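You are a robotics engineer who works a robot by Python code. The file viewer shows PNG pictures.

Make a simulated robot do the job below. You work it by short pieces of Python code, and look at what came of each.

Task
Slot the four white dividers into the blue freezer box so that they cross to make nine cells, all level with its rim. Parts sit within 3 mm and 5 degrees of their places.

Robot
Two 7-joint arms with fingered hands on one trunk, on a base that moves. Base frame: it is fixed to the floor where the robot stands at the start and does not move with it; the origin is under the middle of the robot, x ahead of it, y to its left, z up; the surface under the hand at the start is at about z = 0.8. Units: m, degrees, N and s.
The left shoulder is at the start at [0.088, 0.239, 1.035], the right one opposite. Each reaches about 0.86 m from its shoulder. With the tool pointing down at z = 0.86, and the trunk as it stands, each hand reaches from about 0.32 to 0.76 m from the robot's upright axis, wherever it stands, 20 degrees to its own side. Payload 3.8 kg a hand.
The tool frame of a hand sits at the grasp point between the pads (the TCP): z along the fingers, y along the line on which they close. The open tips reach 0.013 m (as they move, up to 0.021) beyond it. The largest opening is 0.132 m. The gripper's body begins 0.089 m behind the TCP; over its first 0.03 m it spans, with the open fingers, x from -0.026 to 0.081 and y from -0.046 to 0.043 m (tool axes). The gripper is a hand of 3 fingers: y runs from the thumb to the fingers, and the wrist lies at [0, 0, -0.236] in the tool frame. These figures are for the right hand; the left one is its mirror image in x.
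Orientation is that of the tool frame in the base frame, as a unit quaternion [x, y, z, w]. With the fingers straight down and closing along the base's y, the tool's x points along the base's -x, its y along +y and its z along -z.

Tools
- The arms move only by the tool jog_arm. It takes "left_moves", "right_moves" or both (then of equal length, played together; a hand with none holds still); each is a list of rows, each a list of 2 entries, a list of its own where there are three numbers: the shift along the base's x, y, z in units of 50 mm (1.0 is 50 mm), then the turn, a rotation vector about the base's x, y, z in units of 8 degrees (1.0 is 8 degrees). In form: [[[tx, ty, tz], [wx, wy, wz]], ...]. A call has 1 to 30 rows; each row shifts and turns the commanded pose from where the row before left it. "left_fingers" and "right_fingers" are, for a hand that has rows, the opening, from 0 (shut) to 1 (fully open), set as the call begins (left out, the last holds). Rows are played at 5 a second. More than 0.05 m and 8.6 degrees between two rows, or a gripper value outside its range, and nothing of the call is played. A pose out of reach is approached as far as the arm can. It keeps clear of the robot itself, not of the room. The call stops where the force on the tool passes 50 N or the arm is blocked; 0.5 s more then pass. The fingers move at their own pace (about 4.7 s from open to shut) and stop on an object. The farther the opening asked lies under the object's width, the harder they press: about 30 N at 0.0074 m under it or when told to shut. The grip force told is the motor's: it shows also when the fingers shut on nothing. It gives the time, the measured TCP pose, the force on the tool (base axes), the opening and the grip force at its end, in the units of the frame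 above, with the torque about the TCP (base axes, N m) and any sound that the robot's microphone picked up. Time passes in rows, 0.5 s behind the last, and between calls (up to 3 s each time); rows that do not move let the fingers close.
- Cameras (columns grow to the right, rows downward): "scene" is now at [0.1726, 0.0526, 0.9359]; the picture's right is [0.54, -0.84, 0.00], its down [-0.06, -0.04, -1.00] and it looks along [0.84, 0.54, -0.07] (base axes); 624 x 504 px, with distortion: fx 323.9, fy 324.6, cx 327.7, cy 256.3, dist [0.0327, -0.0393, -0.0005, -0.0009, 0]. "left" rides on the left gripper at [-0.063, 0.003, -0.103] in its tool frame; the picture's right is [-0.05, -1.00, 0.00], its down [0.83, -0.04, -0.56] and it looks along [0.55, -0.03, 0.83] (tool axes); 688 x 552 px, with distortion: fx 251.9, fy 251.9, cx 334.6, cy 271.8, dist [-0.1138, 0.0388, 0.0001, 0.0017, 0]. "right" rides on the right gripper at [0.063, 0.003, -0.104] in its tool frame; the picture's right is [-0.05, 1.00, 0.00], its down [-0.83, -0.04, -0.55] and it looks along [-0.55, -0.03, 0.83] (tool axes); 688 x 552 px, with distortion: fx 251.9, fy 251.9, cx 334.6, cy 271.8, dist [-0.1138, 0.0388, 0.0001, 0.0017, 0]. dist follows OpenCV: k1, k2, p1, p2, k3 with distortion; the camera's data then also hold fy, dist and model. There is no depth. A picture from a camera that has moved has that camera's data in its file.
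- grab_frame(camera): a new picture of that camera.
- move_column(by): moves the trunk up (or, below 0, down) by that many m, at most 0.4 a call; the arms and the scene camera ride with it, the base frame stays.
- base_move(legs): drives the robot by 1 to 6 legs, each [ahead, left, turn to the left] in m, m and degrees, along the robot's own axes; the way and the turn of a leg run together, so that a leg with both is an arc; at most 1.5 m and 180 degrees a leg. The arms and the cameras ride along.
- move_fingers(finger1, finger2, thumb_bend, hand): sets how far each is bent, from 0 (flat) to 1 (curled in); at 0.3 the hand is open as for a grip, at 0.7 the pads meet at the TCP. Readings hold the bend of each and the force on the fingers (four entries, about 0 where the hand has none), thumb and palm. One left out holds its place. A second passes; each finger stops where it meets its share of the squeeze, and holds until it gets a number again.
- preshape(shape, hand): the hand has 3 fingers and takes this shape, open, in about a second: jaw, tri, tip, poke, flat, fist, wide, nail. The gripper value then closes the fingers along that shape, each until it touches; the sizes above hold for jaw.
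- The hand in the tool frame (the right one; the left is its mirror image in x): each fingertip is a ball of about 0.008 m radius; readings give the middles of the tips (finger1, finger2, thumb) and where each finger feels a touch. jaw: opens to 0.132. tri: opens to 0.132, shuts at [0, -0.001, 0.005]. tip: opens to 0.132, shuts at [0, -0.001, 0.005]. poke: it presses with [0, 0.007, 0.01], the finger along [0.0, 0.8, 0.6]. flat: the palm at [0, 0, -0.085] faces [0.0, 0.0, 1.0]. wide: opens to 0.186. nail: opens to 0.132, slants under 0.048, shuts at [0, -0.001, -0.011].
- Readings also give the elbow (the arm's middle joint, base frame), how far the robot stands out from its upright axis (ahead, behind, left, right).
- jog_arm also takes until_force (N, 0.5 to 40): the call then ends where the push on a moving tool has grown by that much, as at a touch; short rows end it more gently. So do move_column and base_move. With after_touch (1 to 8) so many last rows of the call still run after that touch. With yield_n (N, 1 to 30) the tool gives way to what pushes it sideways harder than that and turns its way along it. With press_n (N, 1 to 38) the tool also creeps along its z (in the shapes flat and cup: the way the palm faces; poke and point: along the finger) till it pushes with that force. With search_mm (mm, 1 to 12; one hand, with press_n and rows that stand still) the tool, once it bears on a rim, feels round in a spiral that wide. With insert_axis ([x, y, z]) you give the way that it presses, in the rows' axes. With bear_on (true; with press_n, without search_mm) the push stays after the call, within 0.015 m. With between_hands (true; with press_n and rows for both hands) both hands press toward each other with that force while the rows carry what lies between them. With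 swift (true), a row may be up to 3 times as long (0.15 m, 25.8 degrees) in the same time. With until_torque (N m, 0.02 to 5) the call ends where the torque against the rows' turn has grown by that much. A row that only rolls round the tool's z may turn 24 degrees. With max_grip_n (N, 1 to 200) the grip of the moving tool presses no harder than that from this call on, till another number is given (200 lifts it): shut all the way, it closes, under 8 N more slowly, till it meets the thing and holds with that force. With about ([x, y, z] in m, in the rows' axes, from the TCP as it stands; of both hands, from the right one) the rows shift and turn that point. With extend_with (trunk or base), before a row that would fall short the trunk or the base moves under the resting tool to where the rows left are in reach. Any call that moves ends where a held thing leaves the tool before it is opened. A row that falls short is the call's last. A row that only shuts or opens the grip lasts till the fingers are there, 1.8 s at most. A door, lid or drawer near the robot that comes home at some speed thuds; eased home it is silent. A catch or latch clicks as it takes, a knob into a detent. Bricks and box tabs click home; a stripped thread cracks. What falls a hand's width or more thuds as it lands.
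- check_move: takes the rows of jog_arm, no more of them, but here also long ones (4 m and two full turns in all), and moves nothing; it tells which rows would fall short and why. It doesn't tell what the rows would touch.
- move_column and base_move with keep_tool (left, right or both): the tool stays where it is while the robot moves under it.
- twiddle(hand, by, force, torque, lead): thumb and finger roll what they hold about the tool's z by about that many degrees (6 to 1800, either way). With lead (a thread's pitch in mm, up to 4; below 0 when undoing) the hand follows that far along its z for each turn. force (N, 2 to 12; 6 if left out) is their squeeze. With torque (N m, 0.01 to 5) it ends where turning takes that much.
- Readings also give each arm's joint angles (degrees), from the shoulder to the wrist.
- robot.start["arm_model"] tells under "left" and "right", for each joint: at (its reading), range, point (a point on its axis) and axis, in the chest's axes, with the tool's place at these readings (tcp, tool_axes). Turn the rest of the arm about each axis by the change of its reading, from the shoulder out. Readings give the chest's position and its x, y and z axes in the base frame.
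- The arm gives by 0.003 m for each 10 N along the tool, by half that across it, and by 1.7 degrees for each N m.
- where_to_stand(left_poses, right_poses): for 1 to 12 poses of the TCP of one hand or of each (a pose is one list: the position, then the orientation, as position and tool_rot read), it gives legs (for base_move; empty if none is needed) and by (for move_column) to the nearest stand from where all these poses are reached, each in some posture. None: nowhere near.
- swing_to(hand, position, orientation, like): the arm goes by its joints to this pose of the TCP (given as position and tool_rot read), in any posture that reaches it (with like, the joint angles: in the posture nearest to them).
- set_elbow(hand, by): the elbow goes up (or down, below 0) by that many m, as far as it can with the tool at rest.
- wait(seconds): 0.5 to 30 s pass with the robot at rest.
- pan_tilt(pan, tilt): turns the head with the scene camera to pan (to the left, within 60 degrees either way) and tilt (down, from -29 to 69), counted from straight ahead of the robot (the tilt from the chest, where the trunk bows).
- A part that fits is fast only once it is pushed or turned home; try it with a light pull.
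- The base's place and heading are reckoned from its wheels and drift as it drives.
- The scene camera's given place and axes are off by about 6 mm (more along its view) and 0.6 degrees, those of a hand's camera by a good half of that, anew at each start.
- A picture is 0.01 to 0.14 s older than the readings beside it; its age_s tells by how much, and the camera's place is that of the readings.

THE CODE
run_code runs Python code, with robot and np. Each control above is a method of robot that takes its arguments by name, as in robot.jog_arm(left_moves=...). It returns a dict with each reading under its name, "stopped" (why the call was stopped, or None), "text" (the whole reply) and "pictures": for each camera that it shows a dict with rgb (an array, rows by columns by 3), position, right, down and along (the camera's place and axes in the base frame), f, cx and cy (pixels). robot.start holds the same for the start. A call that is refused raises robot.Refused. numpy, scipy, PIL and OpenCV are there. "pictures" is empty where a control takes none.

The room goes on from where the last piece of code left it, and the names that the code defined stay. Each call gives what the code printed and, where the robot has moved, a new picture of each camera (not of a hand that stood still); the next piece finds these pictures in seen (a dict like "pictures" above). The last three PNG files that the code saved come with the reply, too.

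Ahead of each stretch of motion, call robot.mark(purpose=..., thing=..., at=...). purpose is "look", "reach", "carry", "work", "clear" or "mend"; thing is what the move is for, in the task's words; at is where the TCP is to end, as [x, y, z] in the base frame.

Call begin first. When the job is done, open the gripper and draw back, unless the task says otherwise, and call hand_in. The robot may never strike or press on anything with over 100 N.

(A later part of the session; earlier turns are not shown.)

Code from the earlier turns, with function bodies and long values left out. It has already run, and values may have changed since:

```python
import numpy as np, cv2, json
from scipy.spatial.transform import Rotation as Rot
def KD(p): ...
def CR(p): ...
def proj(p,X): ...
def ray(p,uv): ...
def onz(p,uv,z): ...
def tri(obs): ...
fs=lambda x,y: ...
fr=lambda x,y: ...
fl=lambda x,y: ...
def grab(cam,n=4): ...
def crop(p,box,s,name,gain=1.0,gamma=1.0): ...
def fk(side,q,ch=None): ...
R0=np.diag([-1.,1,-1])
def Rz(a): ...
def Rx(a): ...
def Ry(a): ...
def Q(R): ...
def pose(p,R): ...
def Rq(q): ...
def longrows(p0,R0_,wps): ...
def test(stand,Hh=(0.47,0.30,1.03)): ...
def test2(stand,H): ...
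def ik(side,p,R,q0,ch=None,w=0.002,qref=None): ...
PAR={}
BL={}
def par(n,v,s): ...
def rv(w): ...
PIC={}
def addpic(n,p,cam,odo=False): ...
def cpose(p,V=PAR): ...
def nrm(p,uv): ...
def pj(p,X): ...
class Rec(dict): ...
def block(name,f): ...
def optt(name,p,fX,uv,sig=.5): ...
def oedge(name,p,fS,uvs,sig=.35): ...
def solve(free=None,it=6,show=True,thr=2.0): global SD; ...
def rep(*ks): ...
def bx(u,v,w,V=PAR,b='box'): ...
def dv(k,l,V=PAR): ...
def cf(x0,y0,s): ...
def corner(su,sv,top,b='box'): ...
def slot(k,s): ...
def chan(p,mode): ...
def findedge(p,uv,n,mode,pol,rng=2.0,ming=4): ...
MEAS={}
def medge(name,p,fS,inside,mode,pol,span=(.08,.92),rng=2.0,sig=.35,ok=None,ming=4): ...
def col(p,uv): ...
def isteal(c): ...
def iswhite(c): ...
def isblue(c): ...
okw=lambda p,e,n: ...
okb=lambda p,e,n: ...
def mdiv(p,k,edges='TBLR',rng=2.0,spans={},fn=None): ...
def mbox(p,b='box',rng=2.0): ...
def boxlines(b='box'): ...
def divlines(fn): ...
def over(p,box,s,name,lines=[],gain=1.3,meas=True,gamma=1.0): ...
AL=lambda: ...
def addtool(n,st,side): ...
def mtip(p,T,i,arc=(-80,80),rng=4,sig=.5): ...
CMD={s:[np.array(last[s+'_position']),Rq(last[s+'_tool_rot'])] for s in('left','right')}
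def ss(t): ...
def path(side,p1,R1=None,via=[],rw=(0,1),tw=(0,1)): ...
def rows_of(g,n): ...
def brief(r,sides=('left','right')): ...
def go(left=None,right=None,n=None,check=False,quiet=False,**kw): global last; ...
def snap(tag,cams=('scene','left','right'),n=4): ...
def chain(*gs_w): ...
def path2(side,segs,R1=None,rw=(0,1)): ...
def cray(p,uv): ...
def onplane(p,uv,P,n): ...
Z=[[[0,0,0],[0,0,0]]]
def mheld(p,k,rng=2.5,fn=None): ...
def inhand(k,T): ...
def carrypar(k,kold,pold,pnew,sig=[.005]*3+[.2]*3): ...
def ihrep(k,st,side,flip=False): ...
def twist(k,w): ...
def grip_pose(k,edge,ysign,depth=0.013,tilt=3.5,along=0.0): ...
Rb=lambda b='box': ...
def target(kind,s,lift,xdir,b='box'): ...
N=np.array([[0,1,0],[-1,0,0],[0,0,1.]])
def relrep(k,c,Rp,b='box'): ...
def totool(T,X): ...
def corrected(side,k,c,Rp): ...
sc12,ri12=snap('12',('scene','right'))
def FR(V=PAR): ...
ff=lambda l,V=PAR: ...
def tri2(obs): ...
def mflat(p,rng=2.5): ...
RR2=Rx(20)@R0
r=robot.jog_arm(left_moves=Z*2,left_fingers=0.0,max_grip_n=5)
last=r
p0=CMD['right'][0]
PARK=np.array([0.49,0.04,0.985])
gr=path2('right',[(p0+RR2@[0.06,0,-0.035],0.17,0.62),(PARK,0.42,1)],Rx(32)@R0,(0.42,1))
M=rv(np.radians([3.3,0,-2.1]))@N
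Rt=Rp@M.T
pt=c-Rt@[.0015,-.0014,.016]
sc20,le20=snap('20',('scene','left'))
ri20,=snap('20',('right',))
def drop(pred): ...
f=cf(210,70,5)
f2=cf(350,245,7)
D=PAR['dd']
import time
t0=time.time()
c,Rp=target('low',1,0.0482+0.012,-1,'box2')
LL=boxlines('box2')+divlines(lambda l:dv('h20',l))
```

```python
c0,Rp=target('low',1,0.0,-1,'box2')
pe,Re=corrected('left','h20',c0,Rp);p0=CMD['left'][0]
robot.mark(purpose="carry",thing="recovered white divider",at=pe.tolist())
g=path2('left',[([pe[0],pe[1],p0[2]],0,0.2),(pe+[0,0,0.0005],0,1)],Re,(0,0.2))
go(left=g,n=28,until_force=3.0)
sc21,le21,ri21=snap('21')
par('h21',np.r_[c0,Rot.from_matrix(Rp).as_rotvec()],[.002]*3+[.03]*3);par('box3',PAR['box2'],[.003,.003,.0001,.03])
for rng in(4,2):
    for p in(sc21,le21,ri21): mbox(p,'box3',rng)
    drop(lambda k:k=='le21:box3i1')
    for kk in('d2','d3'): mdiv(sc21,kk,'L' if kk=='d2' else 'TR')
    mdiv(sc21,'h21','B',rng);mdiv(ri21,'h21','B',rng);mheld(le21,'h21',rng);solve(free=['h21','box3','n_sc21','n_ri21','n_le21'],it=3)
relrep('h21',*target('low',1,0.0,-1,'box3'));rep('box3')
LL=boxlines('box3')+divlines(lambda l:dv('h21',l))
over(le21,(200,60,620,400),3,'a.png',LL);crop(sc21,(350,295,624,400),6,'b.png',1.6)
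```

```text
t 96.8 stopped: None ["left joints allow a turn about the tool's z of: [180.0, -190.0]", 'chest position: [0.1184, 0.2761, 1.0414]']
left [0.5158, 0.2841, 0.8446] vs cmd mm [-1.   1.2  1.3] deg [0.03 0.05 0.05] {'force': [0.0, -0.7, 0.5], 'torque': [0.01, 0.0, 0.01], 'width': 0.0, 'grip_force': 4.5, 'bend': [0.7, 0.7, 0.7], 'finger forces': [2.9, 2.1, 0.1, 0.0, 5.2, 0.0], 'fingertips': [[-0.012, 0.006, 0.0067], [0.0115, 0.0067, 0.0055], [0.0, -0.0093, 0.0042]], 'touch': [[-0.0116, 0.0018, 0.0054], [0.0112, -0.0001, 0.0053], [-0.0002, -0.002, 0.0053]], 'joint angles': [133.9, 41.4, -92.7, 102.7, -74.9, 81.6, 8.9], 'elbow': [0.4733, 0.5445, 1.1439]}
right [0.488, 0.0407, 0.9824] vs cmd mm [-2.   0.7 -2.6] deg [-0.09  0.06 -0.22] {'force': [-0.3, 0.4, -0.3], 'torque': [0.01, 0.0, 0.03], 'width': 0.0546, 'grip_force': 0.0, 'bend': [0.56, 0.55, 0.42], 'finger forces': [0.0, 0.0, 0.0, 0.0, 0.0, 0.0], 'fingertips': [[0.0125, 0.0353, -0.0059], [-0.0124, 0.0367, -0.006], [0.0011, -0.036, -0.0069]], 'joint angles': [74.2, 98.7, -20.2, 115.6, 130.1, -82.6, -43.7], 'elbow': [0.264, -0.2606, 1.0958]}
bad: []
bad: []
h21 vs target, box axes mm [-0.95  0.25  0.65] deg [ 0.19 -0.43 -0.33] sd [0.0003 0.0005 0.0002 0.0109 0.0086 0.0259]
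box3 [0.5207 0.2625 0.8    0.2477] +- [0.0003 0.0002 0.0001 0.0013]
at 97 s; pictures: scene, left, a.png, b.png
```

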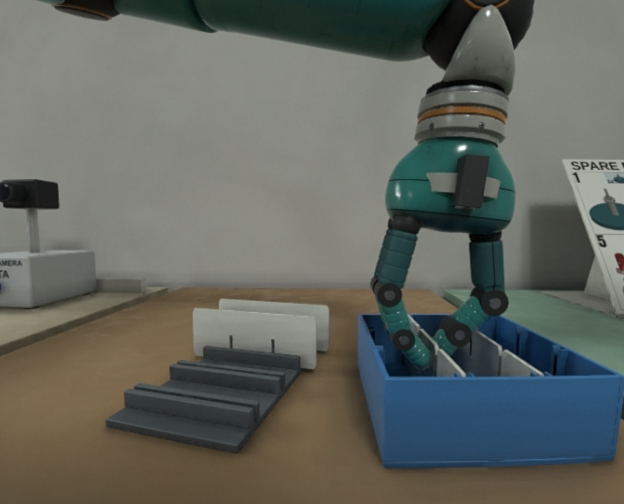

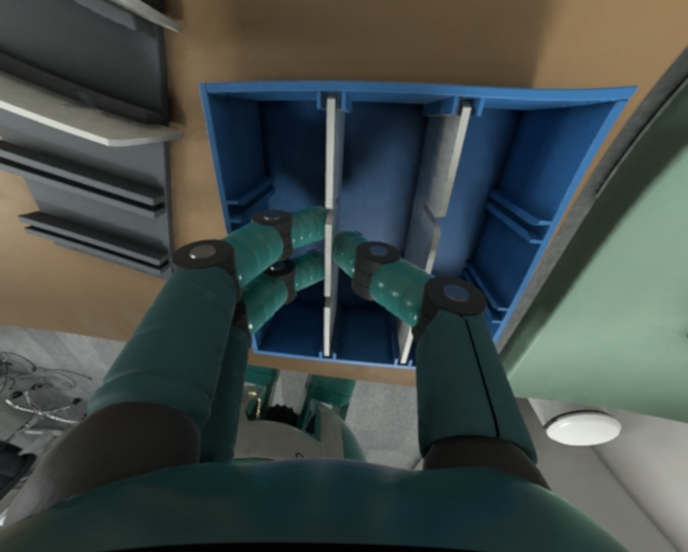

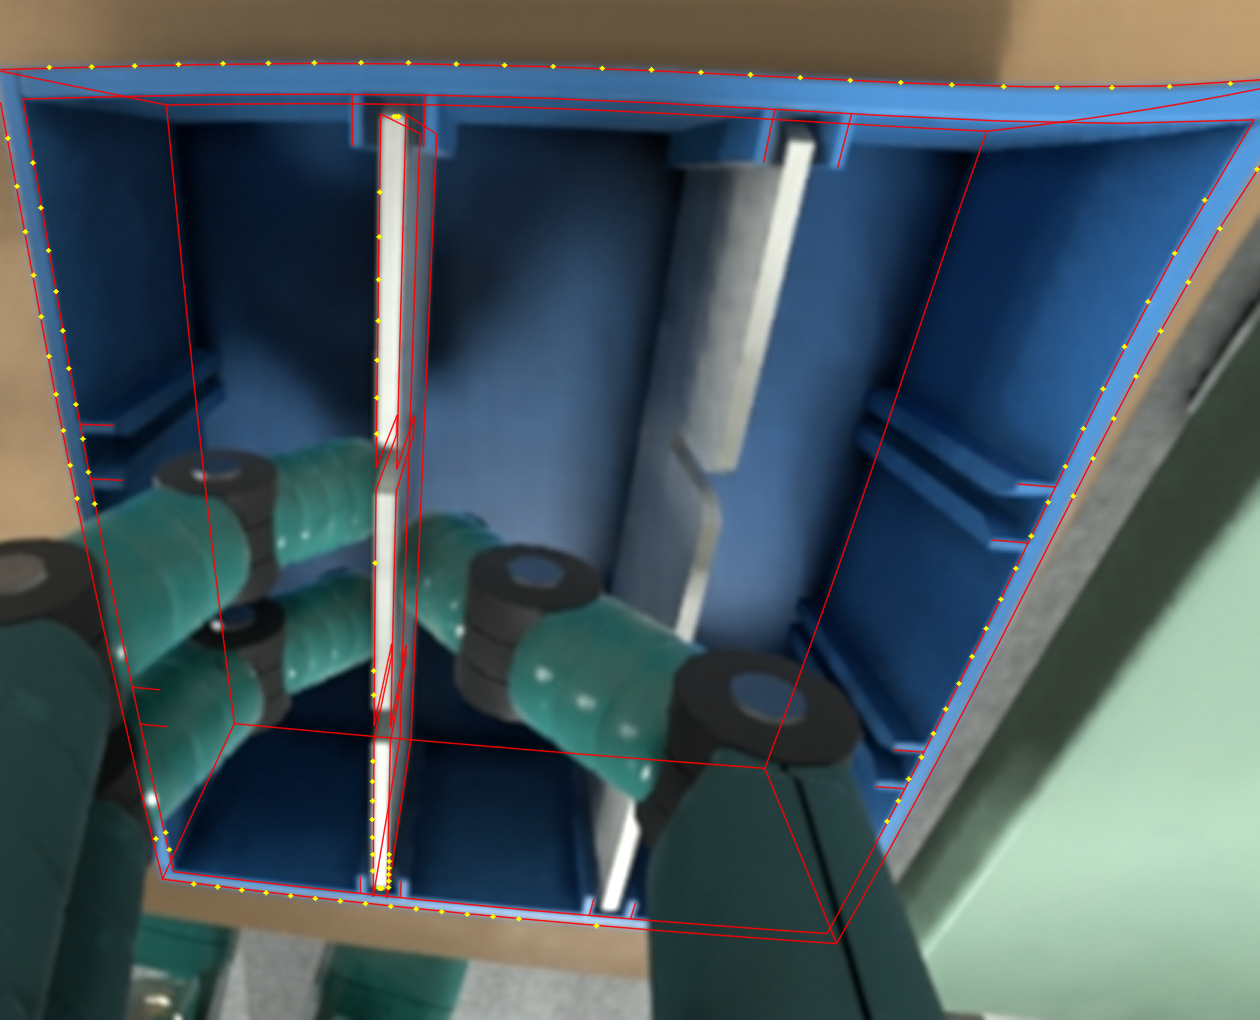

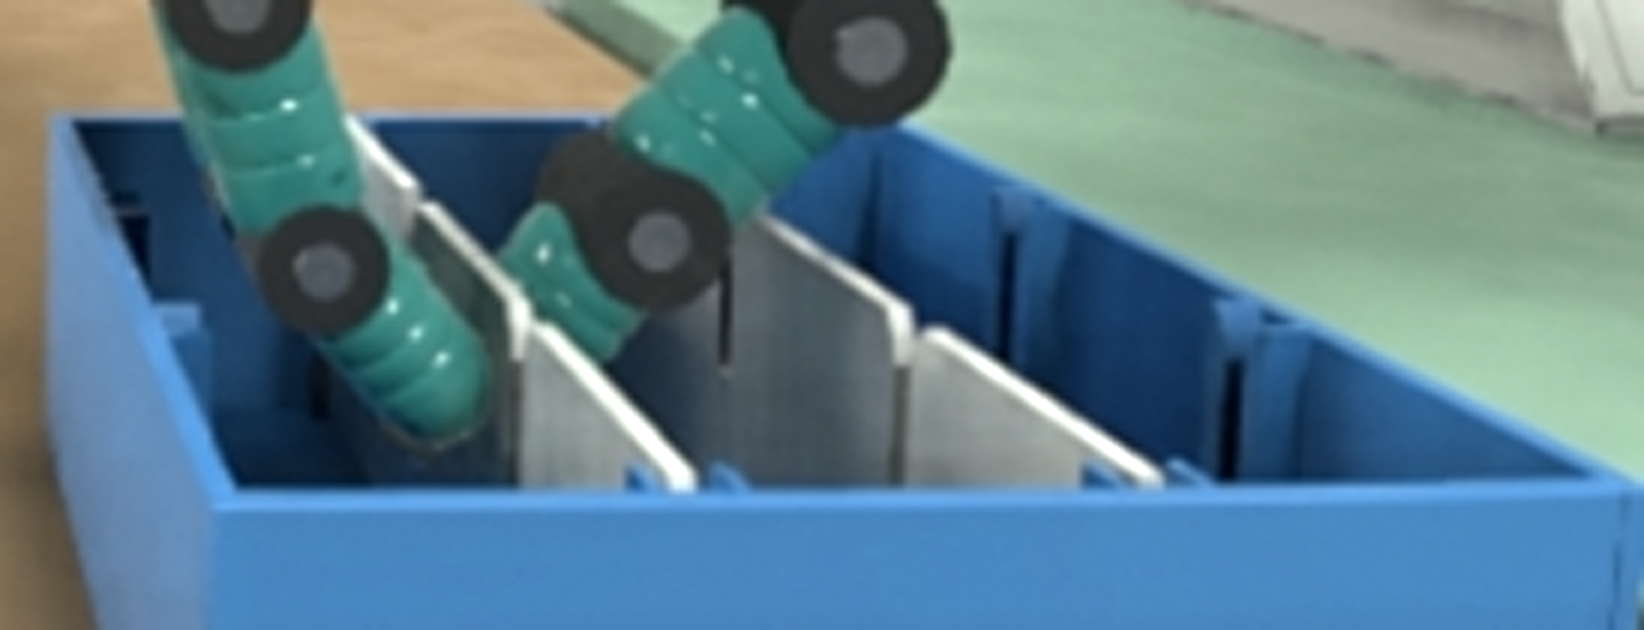

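```python
p0=CMD['left'][0]
robot.mark(purpose="clear",thing="recovered white divider",at=(p0+[0,0,0.04]).tolist())
go(left=path('left',p0+[0,0,0.04],tw=(0.35,1)),n=8,left_fingers=0.085,quiet=True)
pL,RLg=grip_pose('d2','solid',-1,depth=0.0108,tilt=3.0);RLg=RLg@Rz(2.0);pL[1]-=0.0007;print(pL,RLg)
robot.mark(purpose="reach",thing="third white divider",at=pL.tolist())
p0=CMD['left'][0]
go(left=path2('left',[(p0+[0,0,0.03],0,0.35),([pL[0],pL[1],p0[2]+0.03],0,0.76),(pL,0.6,1)],RLg,(0,0.76)),n=22,left_fingers=0.14)
sc22,le22,ri22=snap('22')
for rng in(4,2):
    for p in(sc22,le22,ri22): mbox(p,'box3',rng)
    mdiv(le22,'d3','TL',rng);mheld(le22,'d2',rng);solve(free=['box3','n_sc22','n_ri22','n_le22'],it=3)
def camtool(p):
    # tool pose from a hand camera's fitted pose
    side=p['cam'];ps=[q for q in PIC.values() if q['cam']==side]
    o=np.mean([Rq(q['st'][side+'_tool_rot']).T@(q['position']-q['st'][side+'_position']) for q in ps],0)
    M=Rot.from_matrix([Rq(q['st'][side+'_tool_rot']).T@q['R'] for q in ps]).mean().as_matrix()
    n=PAR['n_'+p['name']];Rt=rv(n[3:])@p['R']@M.T
    return {side+'_position':p['position']+n[:3]-Rt@o,side+'_tool_rot':Q(Rt)}
ihrep('d2',last,'left');ihrep('d2',camtool(le22),'left');ihrep('h20',camtool(le20),'left');rep('box3')
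over(le22,(170,70,520,470),3,'a.png',boxlines('box3')+divlines(lambda l:dv('d2',l)))
```

```text
[0.5432 0.4434 0.8484] [[-0.0647 -0.9963 -0.0564]
 [-0.9979  0.0647  0.0017]
 [ 0.002   0.0564 -0.9984]]
t 104.3 stopped: None ["left joints allow a turn about the tool's z of: [230.0, -130.0]", 'chest position: [0.1184, 0.2761, 1.0415]']
left [0.5431, 0.4447, 0.8493] vs cmd mm [-0.1  1.3  0.9] deg [ 0.1   0.25 -0.1 ] {'force': [0.5, 0.4, -0.3], 'torque': [-0.01, -0.01, 0.02], 'width': 0.017, 'grip_force': 0.1, 'bend': [0.64, 0.65, 0.65], 'finger forces': [0.1, 0.0, 0.0, 0.0, 0.0, 0.0], 'fingertips': [[-0.0116, 0.0172, 0.0054], [0.0124, 0.0172, 0.0062], [-0.0002, -0.0186, 0.0047]], 'joint angles': [134.7, 69.7, -101.9, 111.1, -71.0, 75.5, 60.0], 'elbow': [0.4092, 0.6929, 1.1621]}
right [0.4881, 0.0407, 0.9824] vs cmd mm [-1.9  0.7 -2.6] deg [-0.09  0.06 -0.22] {'force': [1.0, 0.4, 0.1], 'torque': [0.01, 0.01, 0.03], 'width': 0.0546, 'grip_force': 0.1, 'bend': [0.56, 0.55, 0.42], 'finger forces': [0.1, 0.1, 0.0, 0.0, 0.0, 0.0], 'fingertips': [[0.0125, 0.0353, -0.0059], [-0.0124, 0.0367, -0.006], [0.0011, -0.036, -0.0069]], 'joint angles': [74.2, 98.7, -20.2, 115.6, 130.1, -82.6, -43.7], 'elbow': [0.2618, -0.2656, 1.0955]}
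bad: [('le22:box3o1', 3.5)]
bad: [('le22:box3o1', 2.9)]
d2 in hand mm [ 0.5 -1.3 19.3] rot about tool xyz deg [ 3.25  0.04 -2.1 ]
d2 in hand mm [ 0.2  0.1 20.2] rot about tool xyz deg [ 3.06  0.05 -2.05]
h20 in hand mm [ 1.3 -1.3 16.2] rot about tool xyz deg [ 6.12  1.15 -2.04]
box3 [0.5206 0.2625 0.8    0.2478] +- [0.0001 0.     0.     0.0009]
at 104 s; pictures: scene, left, a.png
```

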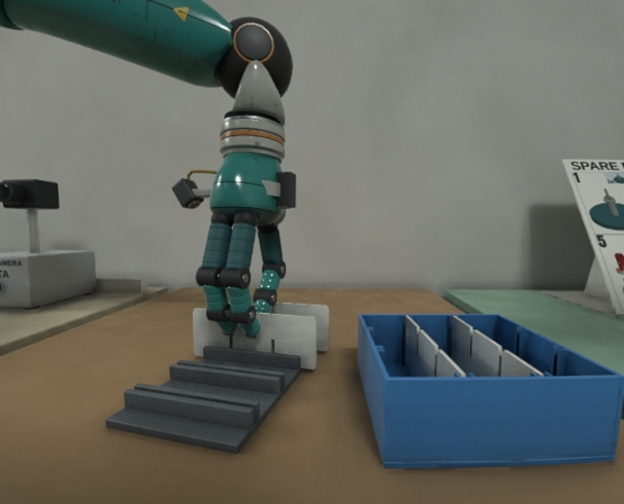

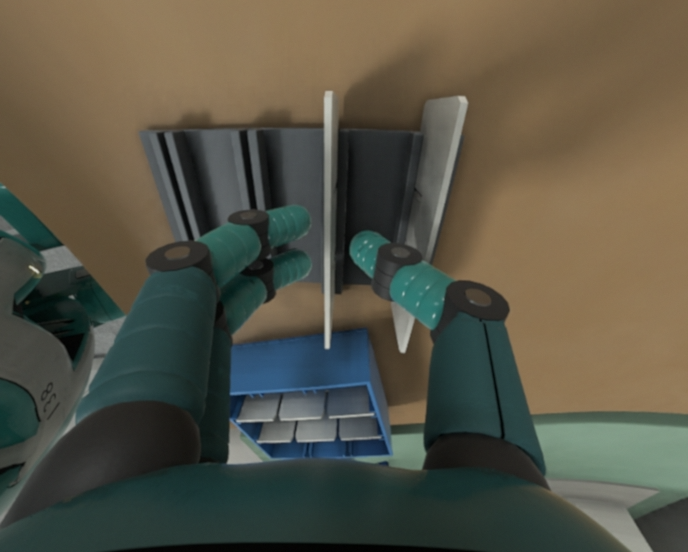

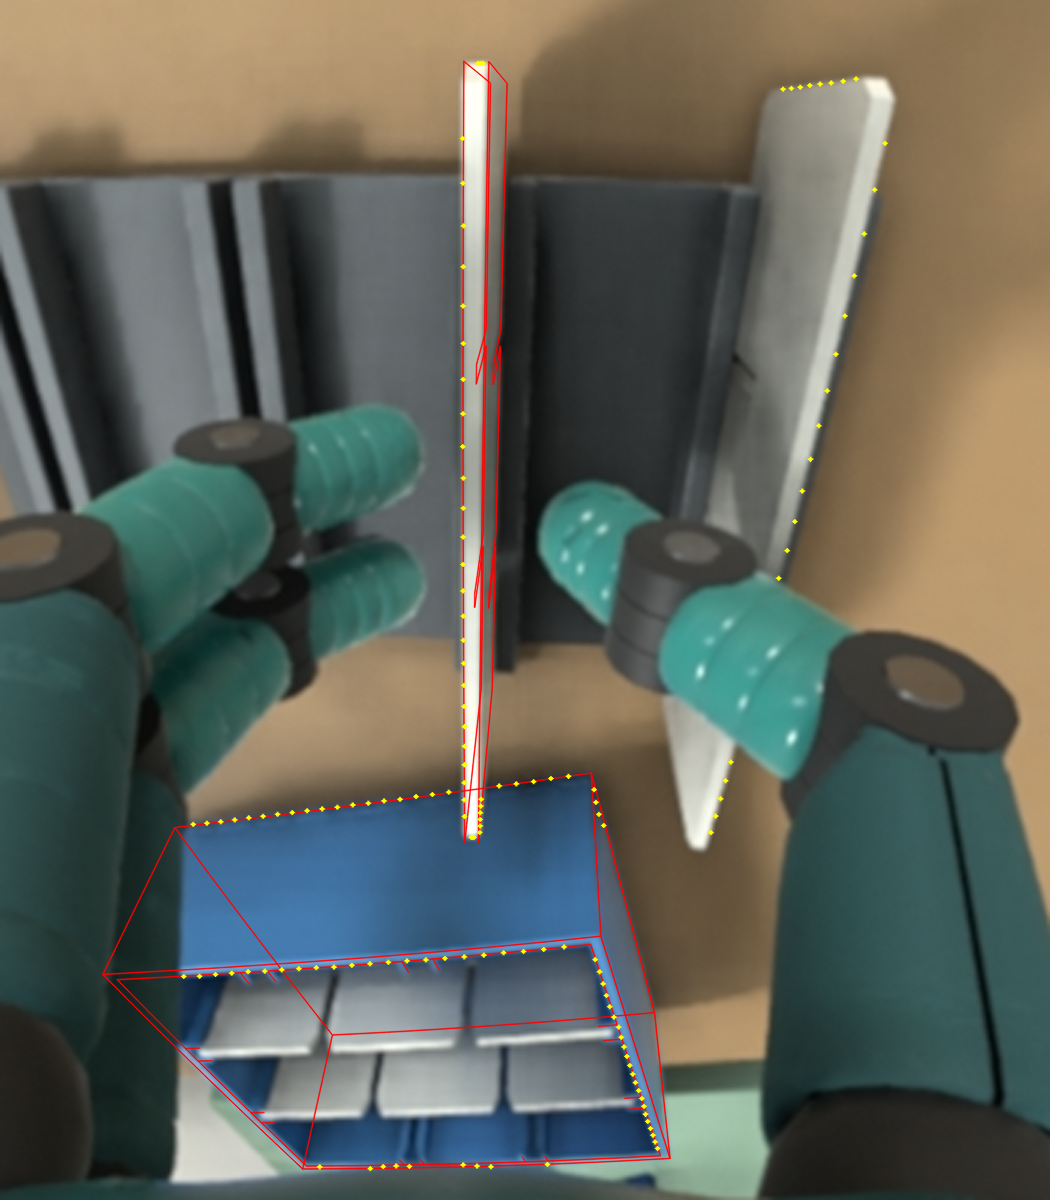

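```python
go(left=path('left',CMD['left'][0]+[-0.0006,0,-0.001]),n=3,left_fingers=0.0,max_grip_n=5)
assert min(last['left_finger forces'][:2])>1.2 and last['left_finger forces'][4]>3
NU=np.array([[0,-1,0],[-1,0,0],[0,0,-1.]])
c,Rp=target('up',1,0.0486+0.011,1,'box3')
M=rv(np.radians([4,0,-2.1]))@NU
Rt=Rp@M.T;pt=c-Rt@[.0003,-.0012,.0193]
robot.mark(purpose="carry",thing="third white divider",at=(pt-[0,0,0.056]).tolist())
p0=CMD['left'][0]
go(left=path2('left',[([p0[0],p0[1],0.922],0,0.45),([pt[0],pt[1],0.922],0.27,0.95),(pt,0.7,1)],Rt,(0.3,0.95)),n=24)
sc23,le23,ri23=snap('23')
def fithover(k,sc,le,ri,b,o,M,others):
    best=None;ct=camtool(le)
    for rng in(4,2):
        for p in(sc,le,ri): mbox(p,b,rng)
        for kk in others: mdiv(sc,kk,'TLR')
        solve(free=['n_'+p['name'] for p in(sc,le,ri)],it=3,show=False)
    ct=camtool(le);Rt=Rq(ct['left_tool_rot'])
    par(k,np.r_[ct['left_position']+Rt@o,Rot.from_matrix(Rt@M).as_rotvec()],[.002]*3+[.06]*3)
    for rng in(3,3,2):
        mdiv(sc,k,'TBLR',rng);mheld(le,k,rng);solve(free=[k]+['n_'+p['name'] for p in(sc,le,ri)],it=3,show=rng==2)
fithover('h23',sc23,le23,ri23,'box3',[.0003,-.0012,.0193],M,['d3'])
relrep('h23',c,Rp);ihrep('h23',camtool(le23),'left')
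LL=boxlines('box3')+divlines(lambda l:dv('h23',l))
over(le23,(150,70,450,375),4,'a.png',LL);over(sc23,(350,240,580,400),7,'b.png',LL,1.5);over(ri23,(340,100,510,260),6,'c.png',LL)
```

```text
t 106.0 stopped: None ["left joints allow a turn about the tool's z of: [230.0, -130.0]", 'chest position: [0.1182, 0.2762, 1.0416]']
left [0.5415, 0.4437, 0.8487] vs cmd mm [-1.1  0.3  1.3] deg [ 0.17  0.   -0.1 ] {'force': [0.2, 0.1, 1.8], 'torque': [0.02, -0.02, -0.02], 'width': 0.0002, 'grip_force': 5.4, 'bend': [0.7, 0.71, 0.7], 'finger forces': [3.6, 2.5, 0.1, 0.0, 5.9, 0.0], 'fingertips': [[-0.0124, 0.0073, 0.0059], [0.0121, 0.0054, 0.0054], [-0.0007, -0.0093, 0.0045]], 'touch': [[-0.0123, -0.0004, 0.0054], [0.0116, 0.0001, 0.0045], [0.0006, -0.0021, 0.0044]], 'joint angles': [134.7, 69.7, -101.9, 111.3, -71.2, 75.4, 60.3], 'elbow': [0.4092, 0.6929, 1.1621]}
right [0.4879, 0.0407, 0.9825] vs cmd mm [-2.1  0.7 -2.5] deg [-0.2   0.06 -0.22] {'force': [0.0, 0.3, 0.3], 'torque': [0.02, 0.0, -0.01], 'width': 0.0546, 'grip_force': 0.0, 'bend': [0.56, 0.55, 0.42], 'finger forces': [0.1, 0.0, 0.1, 0.0, 0.1, 0.0], 'fingertips': [[0.0125, 0.0353, -0.0059], [-0.0124, 0.0367, -0.006], [0.0011, -0.036, -0.0069]], 'joint angles': [74.2, 98.7, -20.2, 115.6, 130.1, -82.6, -43.7], 'elbow': [0.2618, -0.2656, 1.0955]}
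t 111.2 stopped: None ["left joints allow a turn about the tool's z of: [260.0, -110.0]", 'chest position: [0.1184, 0.2761, 1.0414]']
left [0.5417, 0.2694, 0.9072] vs cmd mm [-0.3  1.1  0.9] deg [ 0.1  -0.15 -0.15] {'force': [-0.3, -0.5, 0.3], 'torque': [0.01, -0.01, -0.01], 'width': 0.0002, 'grip_force': 5.0, 'bend': [0.71, 0.71, 0.7], 'finger forces': [2.9, 2.5, 0.0, 0.1, 5.4, 0.0], 'fingertips': [[-0.0122, 0.0055, 0.0059], [0.0121, 0.0054, 0.0054], [-0.0007, -0.0093, 0.0045]], 'touch': [[-0.0116, 0.0003, 0.0051], [0.0116, 0.0006, 0.0053], [0.0002, -0.0019, 0.0042]], 'joint angles': [143.1, 43.4, -97.6, 93.6, -59.8, 77.9, 85.5], 'elbow': [0.4534, 0.5505, 1.1953]}
right [0.488, 0.0406, 0.9824] vs cmd mm [-2.   0.6 -2.6] deg [-0.09  0.06 -0.22] {'force': [0.7, -0.6, 0.1], 'torque': [0.01, -0.04, 0.05], 'width': 0.0546, 'grip_force': 0.2, 'bend': [0.56, 0.55, 0.42], 'finger forces': [0.1, 0.1, 0.1, 0.0, 0.1, 0.1], 'fingertips': [[0.0125, 0.0353, -0.0059], [-0.0124, 0.0367, -0.006], [0.0011, -0.036, -0.0069]], 'joint angles': [74.2, 98.7, -20.2, 115.6, 130.2, -82.6, -43.7], 'elbow': [0.2645, -0.2635, 1.0892]}
bad: [('le23:box3i2', 2.2)]
h23 vs target, box axes mm [ 1.1  -0.18  1.22] deg [-0.6   1.81 -2.19] sd [0.0001 0.0001 0.0002 0.0026 0.0031 0.0017]
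h23 in hand mm [ 0.2 -1.4 19.3] rot about tool xyz deg [ 2.12  0.56 -0.04]
at 111 s; pictures: scene, left, a.png, b.png, c.png
```

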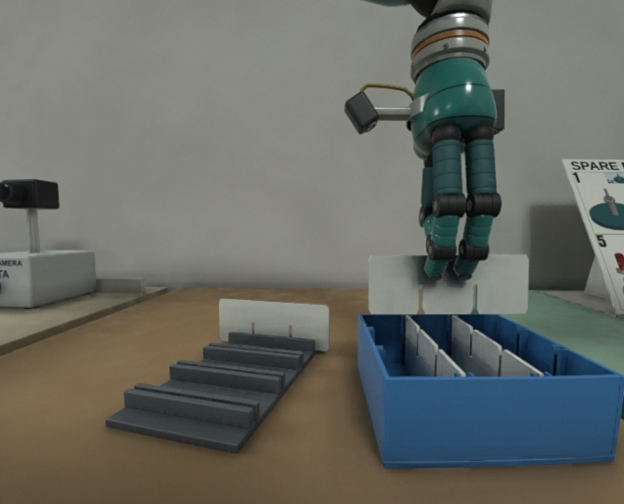

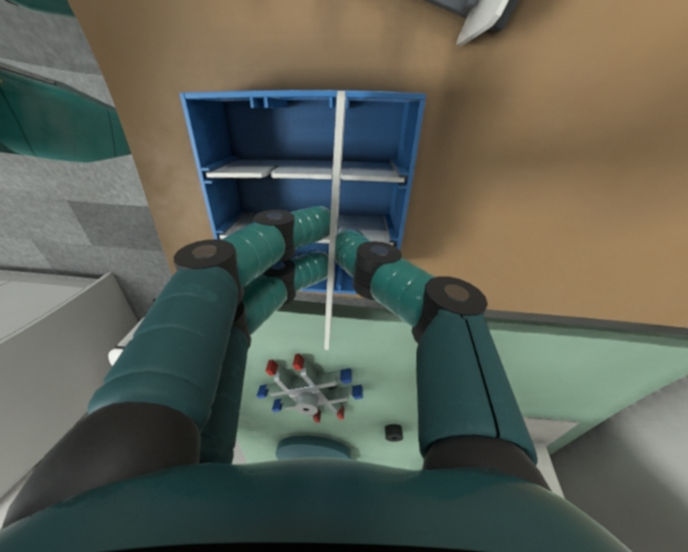

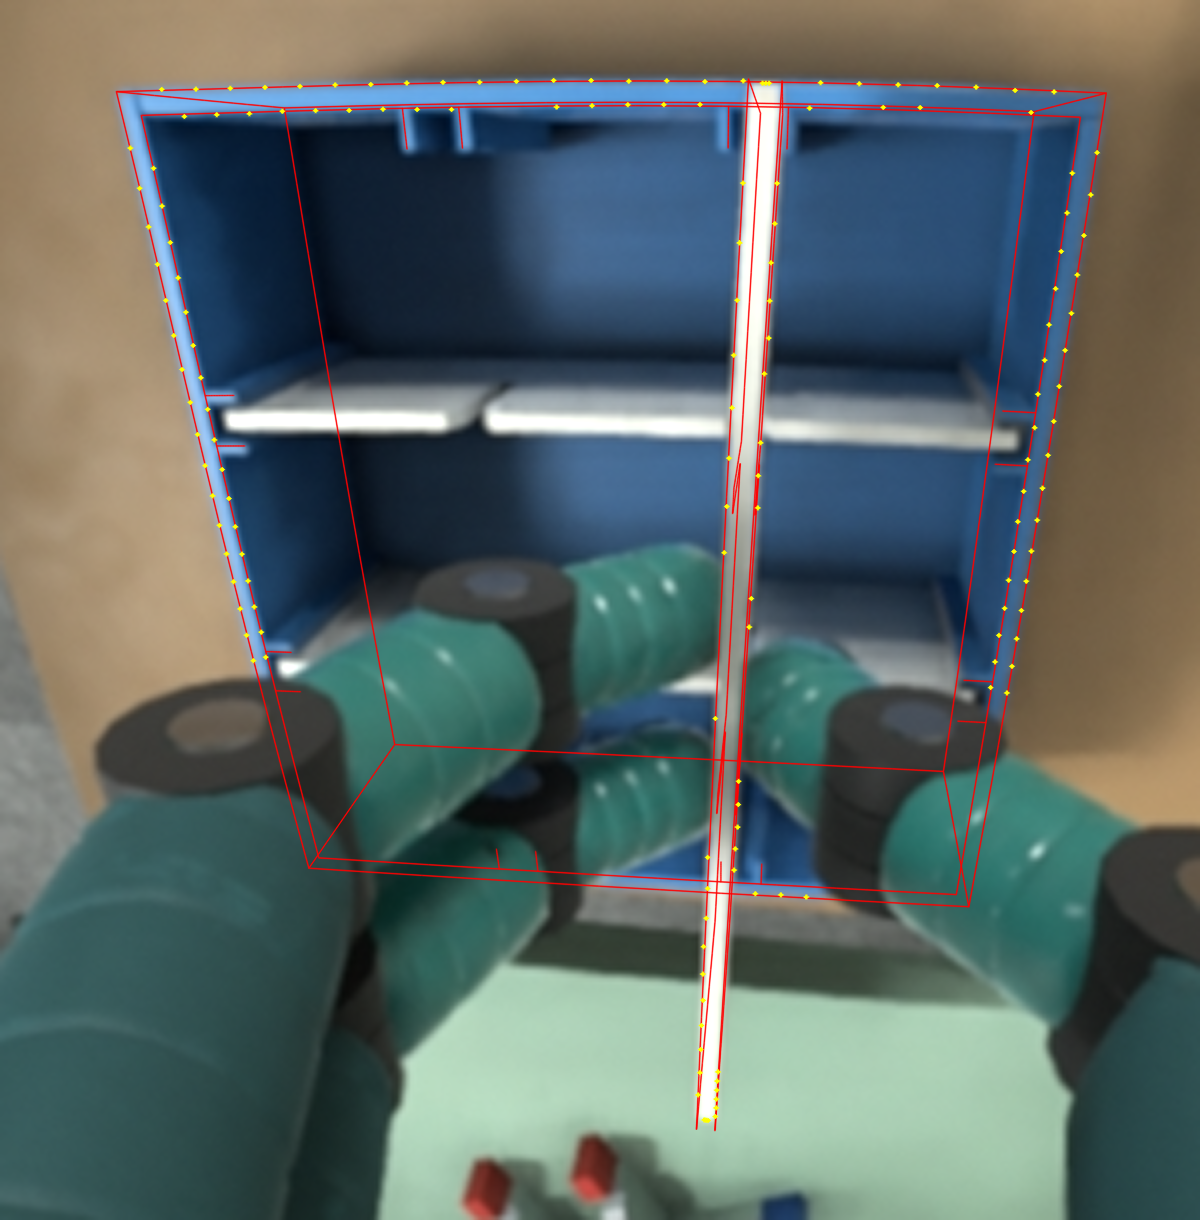

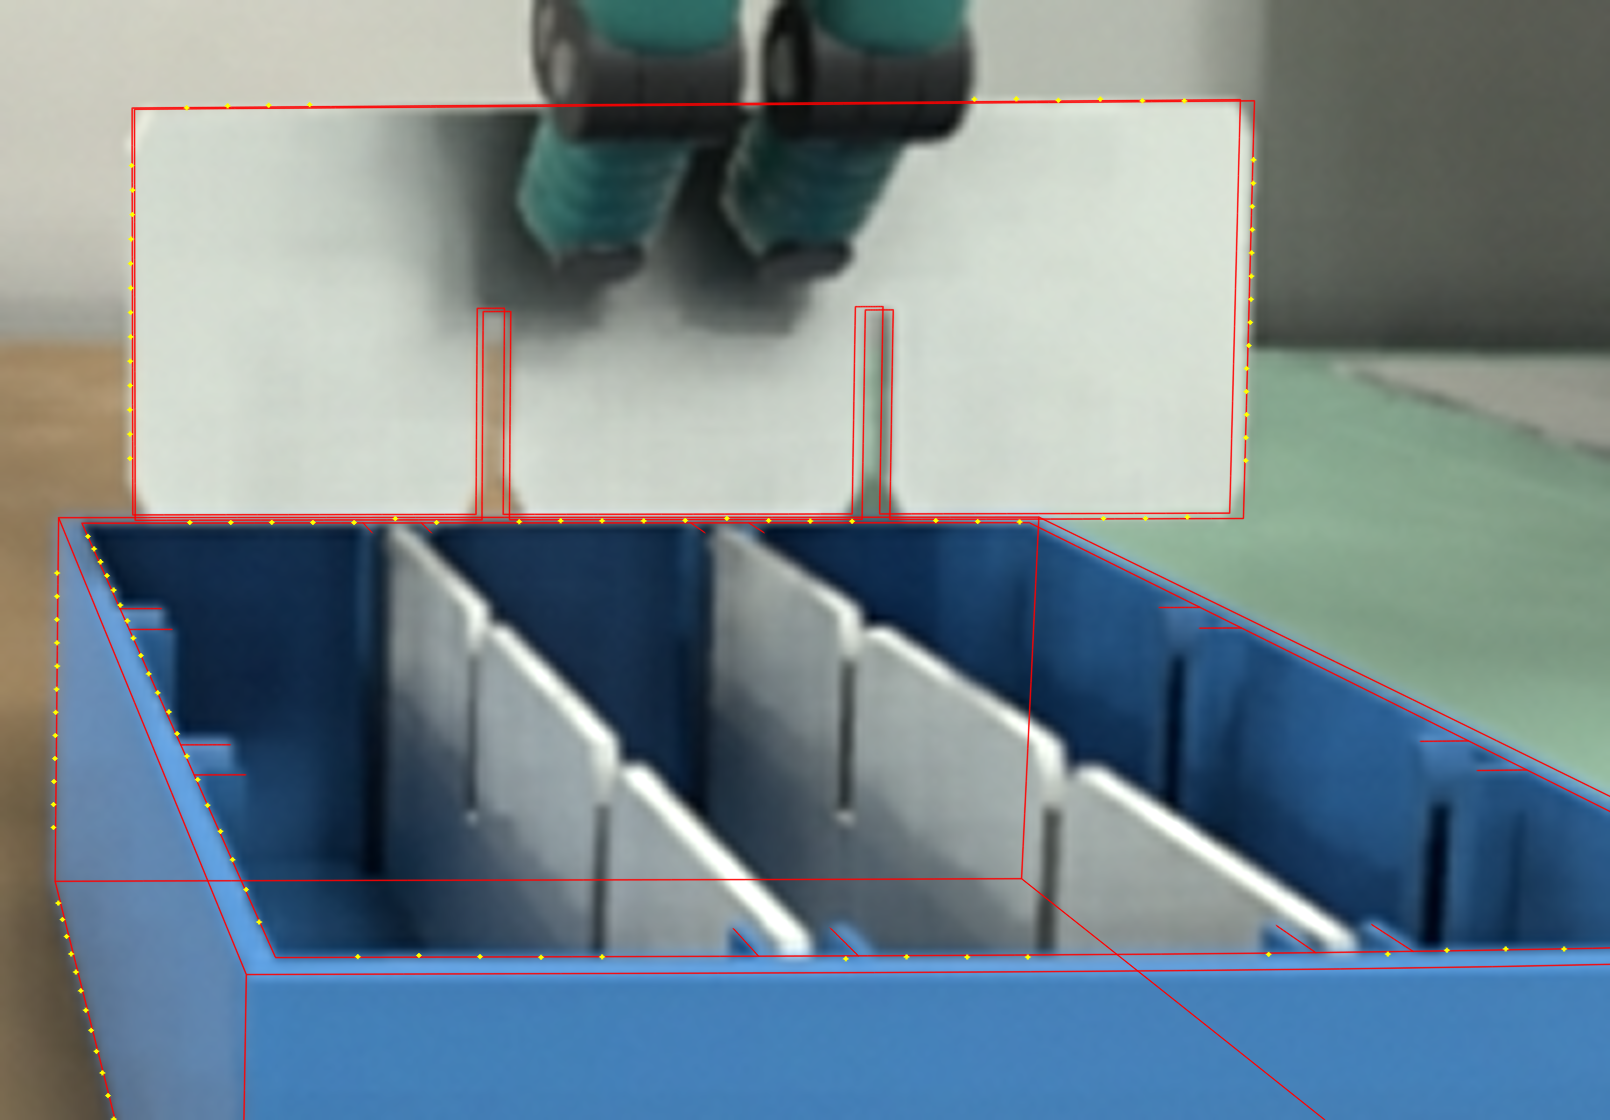

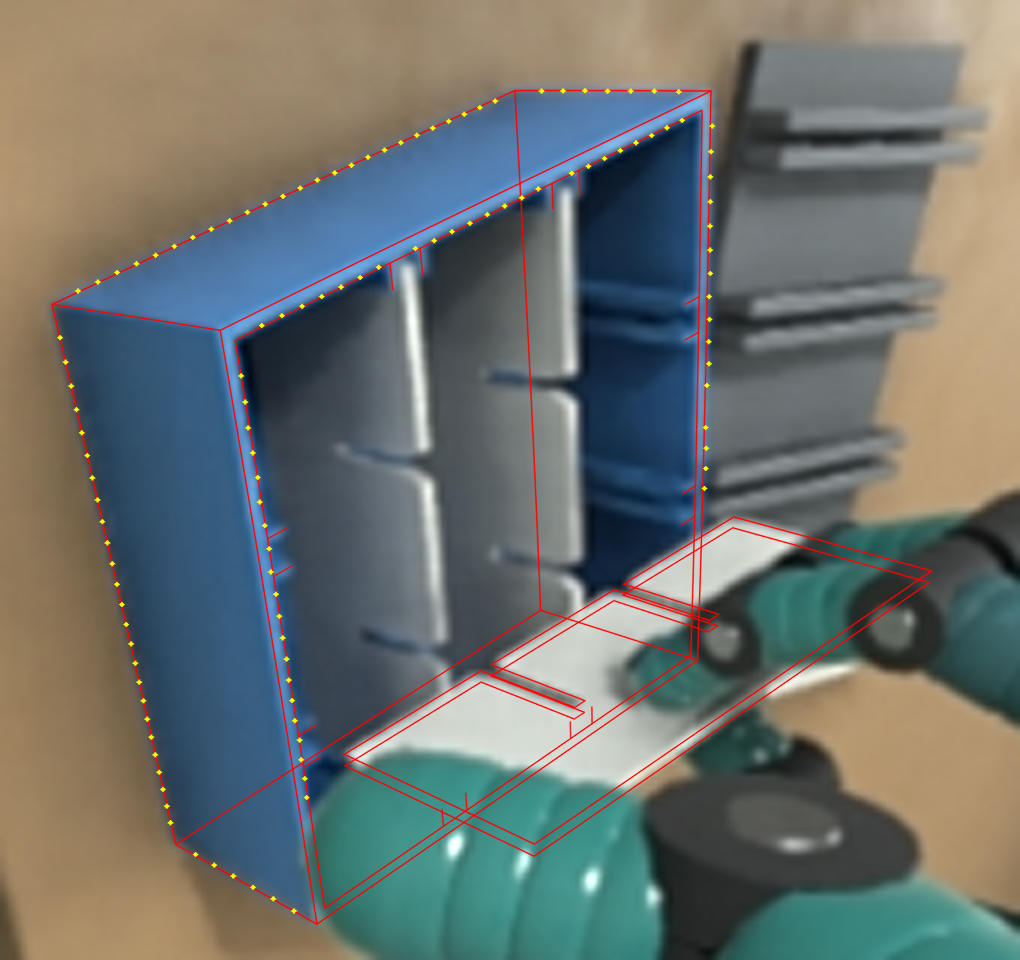

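```python
c0,Rp=target('up',1,0.004,1,'box3')
pe,Re=corrected('left','h23',c0,Rp);p0=CMD['left'][0]
robot.mark(purpose="carry",thing="third white divider",at=pe.tolist())
g=path2('left',[([pe[0],pe[1],p0[2]],0,0.2),(pe,0,1)],Re,(0,0.2))
go(left=g,n=30,until_force=3.0)
sc24,le24,ri24=snap('24')
fithover('h24',sc24,le24,ri24,'box3',[.0002,-.0014,.0193],rv(np.radians([2.1,.5,0]))@NU,['d3'])
relrep('h24',*target('up',1,0,1,'box3'));ihrep('h24',camtool(le24),'left')
LL=boxlines('box3')+divlines(lambda l:dv('h24',l))
over(le24,(40,60,500,400),3,'a.png',LL);crop(sc24,(350,280,624,400),6,'b.png',1.6)
```

```text
t 117.4 stopped: None ["left joints allow a turn about the tool's z of: [270.0, -110.0]", 'chest position: [0.1184, 0.2761, 1.0416]']
left [0.5399, 0.2696, 0.8509] vs cmd mm [-0.5  1.8  1.4] deg [-0.29 -0.02 -0.25] {'force': [-0.8, -1.0, -0.8], 'torque': [-0.04, 0.02, 0.02], 'width': 0.0002, 'grip_force': 5.1, 'bend': [0.71, 0.71, 0.7], 'finger forces': [3.4, 2.4, 0.0, 0.0, 5.6, 0.1], 'fingertips': [[-0.0117, 0.006, 0.0044], [0.0121, 0.0054, 0.0054], [-0.0003, -0.0089, 0.0045]], 'touch': [[-0.0125, -0.0001, 0.0048], [0.0124, 0.0002, 0.0049], [-0.0001, -0.0018, 0.005]], 'joint angles': [140.1, 41.5, -101.8, 97.0, -65.1, 70.8, 90.8], 'elbow': [0.4613, 0.5431, 1.1769]}
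right [0.488, 0.0407, 0.9824] vs cmd mm [-2.   0.7 -2.6] deg [-0.09  0.06 -0.22] {'force': [0.1, 0.2, 0.1], 'torque': [-0.01, 0.0, 0.0], 'width': 0.0546, 'grip_force': 0.0, 'bend': [0.56, 0.55, 0.42], 'finger forces': [0.1, 0.1, 0.1, 0.0, 0.0, 0.0], 'fingertips': [[0.0125, 0.0353, -0.0059], [-0.0124, 0.0367, -0.006], [0.0011, -0.036, -0.0069]], 'joint angles': [74.1, 98.7, -20.2, 115.6, 130.1, -82.6, -43.7], 'elbow': [0.2686, -0.262, 1.0952]}
bad: []
h24 vs target, box axes mm [0.26 0.47 3.84] deg [ 0.7   0.31 -0.31] sd [0.0001 0.0001 0.0002 0.0039 0.0031 0.0018]
h24 in hand mm [ 0.2 -1.6 19.4] rot about tool xyz deg [ 1.98 -0.39  0.2 ]
at 117 s; pictures: scene, left, a.png, b.png
```

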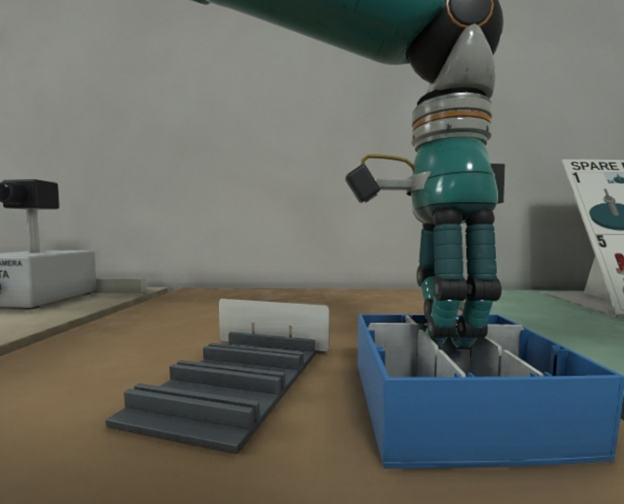

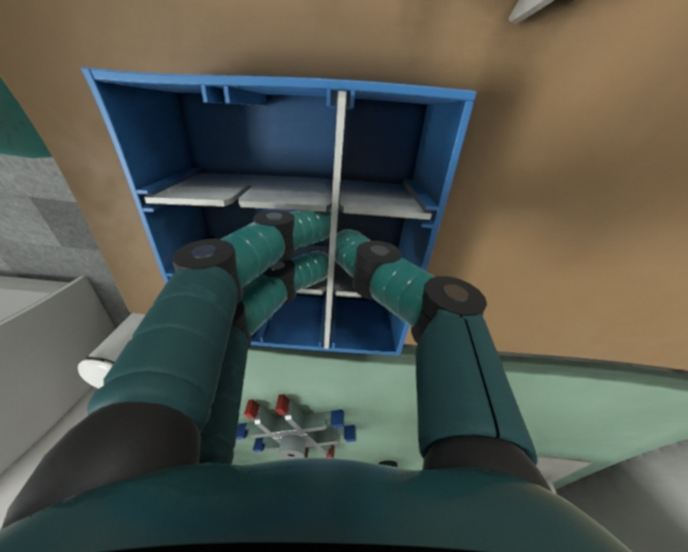

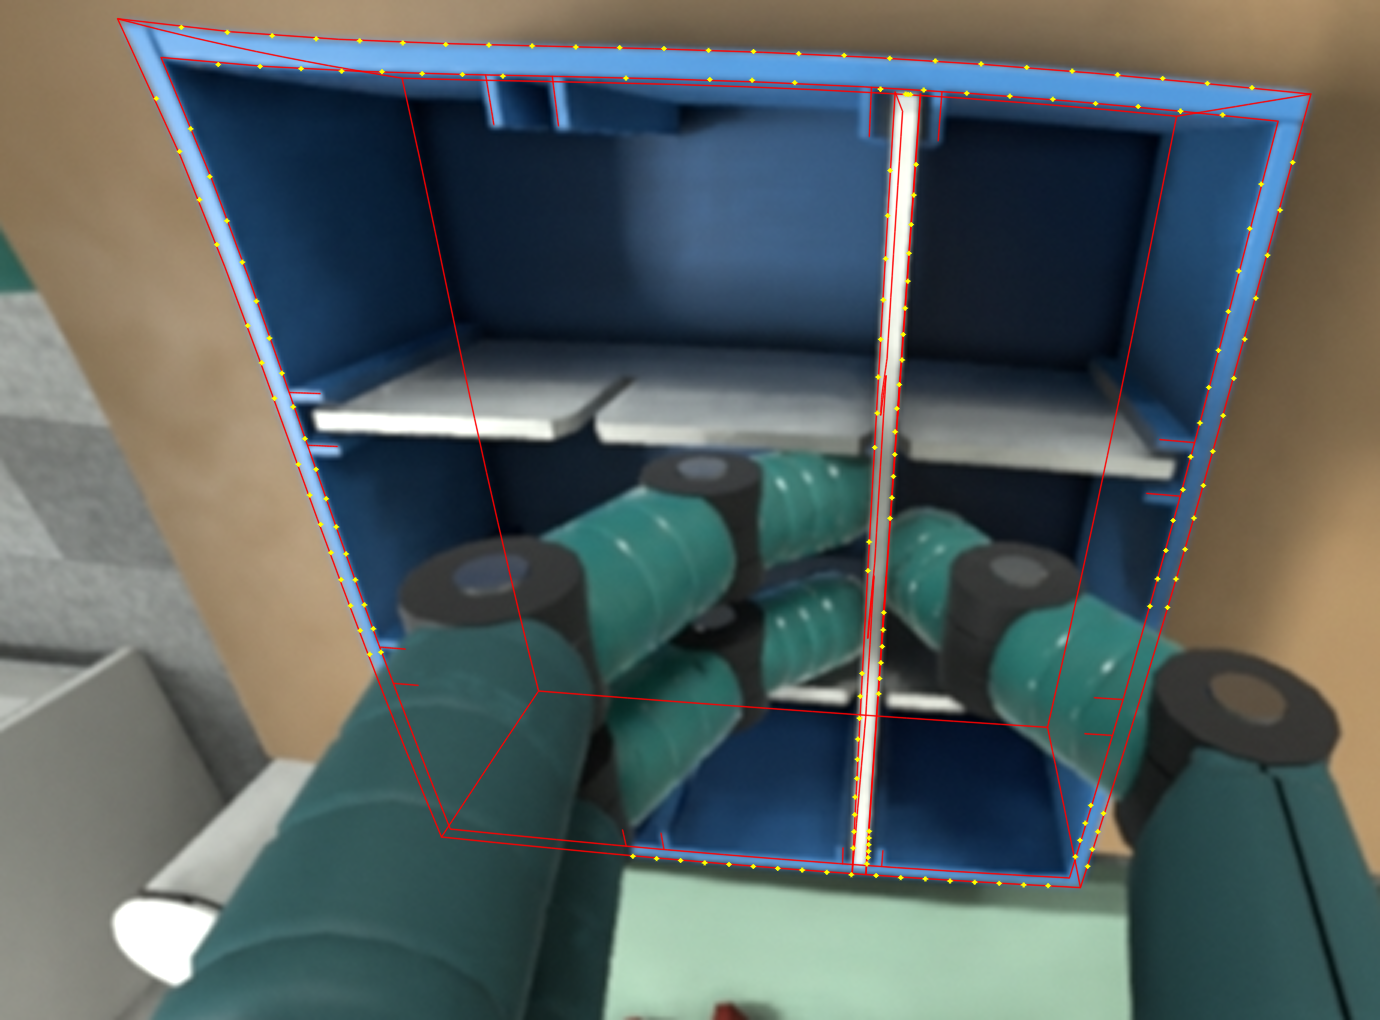

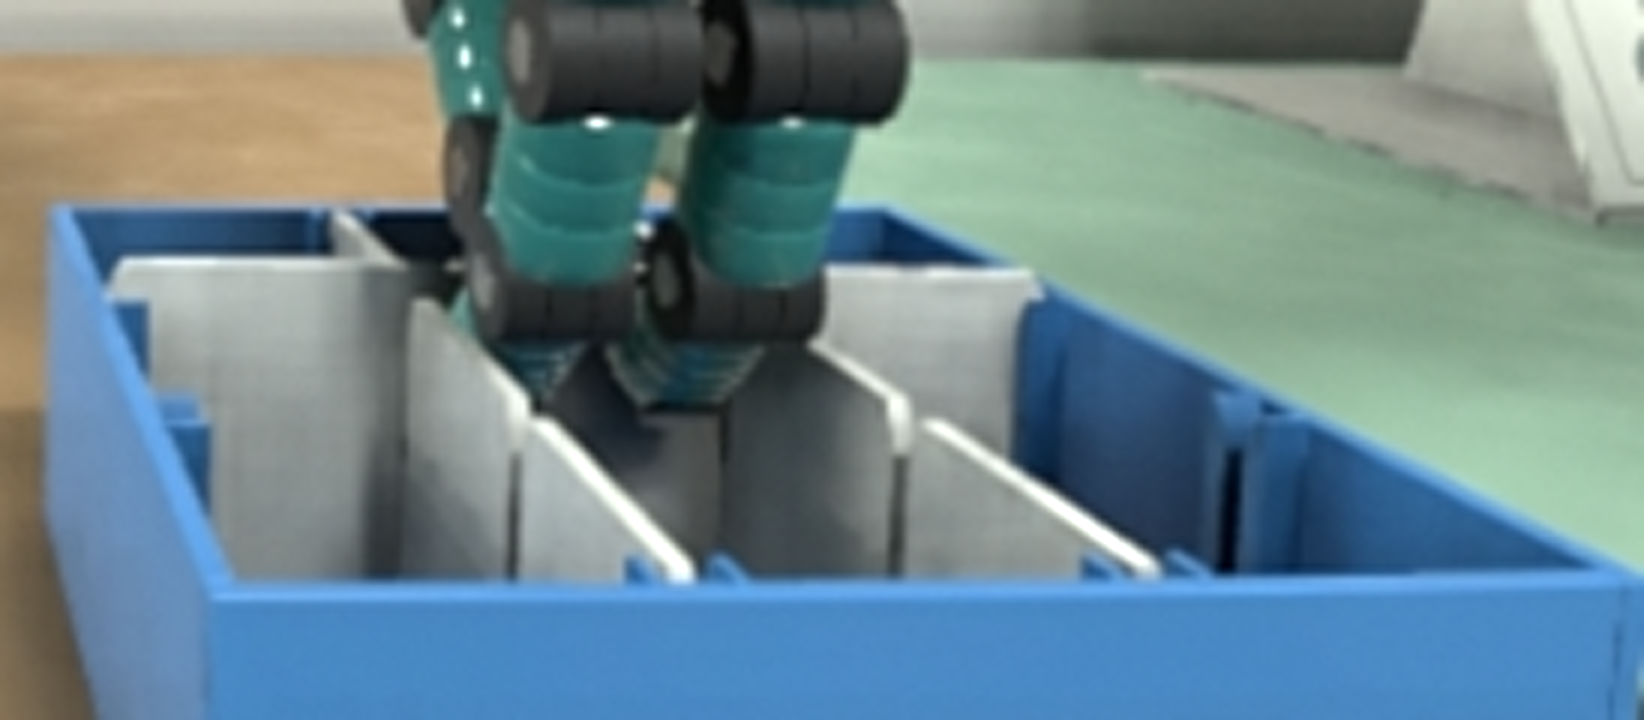

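```python
p0=CMD['left'][0]
robot.mark(purpose="clear",thing="third white divider",at=(p0+[0,0,0.035]).tolist())
go(left=path('left',p0+[0,0,0.035],tw=(0.35,1)),n=8,left_fingers=0.095)
sc25,le25,ri25=snap('25')
def placed(k,kind,s,xd,pics,b):
    c,Rp=target(kind,s,0,xd,b);par(k,np.r_[c,Rot.from_matrix(Rp).as_rotvec()],[.002,.002,.004,.05,.05,.05]);return divlines(lambda l:dv(k,l))
LL=boxlines('box3')+placed('p3','up',1,1,None,'box3')
over(sc25,(350,280,624,400),6,'a.png',LL,1.6);crop(sc25,(350,280,624,400),6,'b.png',1.6)
```

```text
t 120.2 stopped: None ["left joints allow a turn about the tool's z of: [270.0, -110.0]", 'chest position: [0.1184, 0.2761, 1.0416]']
left [0.5407, 0.2696, 0.886] vs cmd mm [0.3 1.8 1.5] deg [-0.29 -0.02 -0.34] {'force': [-0.5, 0.9, -0.2], 'torque': [0.0, -0.02, 0.0], 'width': 0.0119, 'grip_force': 0.2, 'bend': [0.66, 0.66, 0.66], 'finger forces': [0.0, 0.0, 0.0, 0.0, 0.0, 0.0], 'fingertips': [[-0.0116, 0.014, 0.0057], [0.0119, 0.0135, 0.0056], [-0.0003, -0.0153, 0.0038]], 'joint angles': [142.6, 42.6, -99.8, 96.0, -62.4, 74.5, 89.7], 'elbow': [0.4561, 0.5474, 1.1889]}
right [0.488, 0.0407, 0.9824] vs cmd mm [-2.   0.7 -2.6] deg [-0.09  0.06 -0.22] {'force': [0.6, 0.0, 0.3], 'torque': [0.02, -0.01, 0.02], 'width': 0.0546, 'grip_force': 0.2, 'bend': [0.56, 0.55, 0.42], 'finger forces': [0.1, 0.0, 0.0, 0.1, 0.0, 0.1], 'fingertips': [[0.0125, 0.0353, -0.0059], [-0.0124, 0.0367, -0.006], [0.0011, -0.036, -0.0069]], 'joint angles': [74.1, 98.7, -20.2, 115.6, 130.1, -82.6, -43.7], 'elbow': [0.2686, -0.262, 1.0952]}
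at 120 s; pictures: scene, left, a.png, b.png
```

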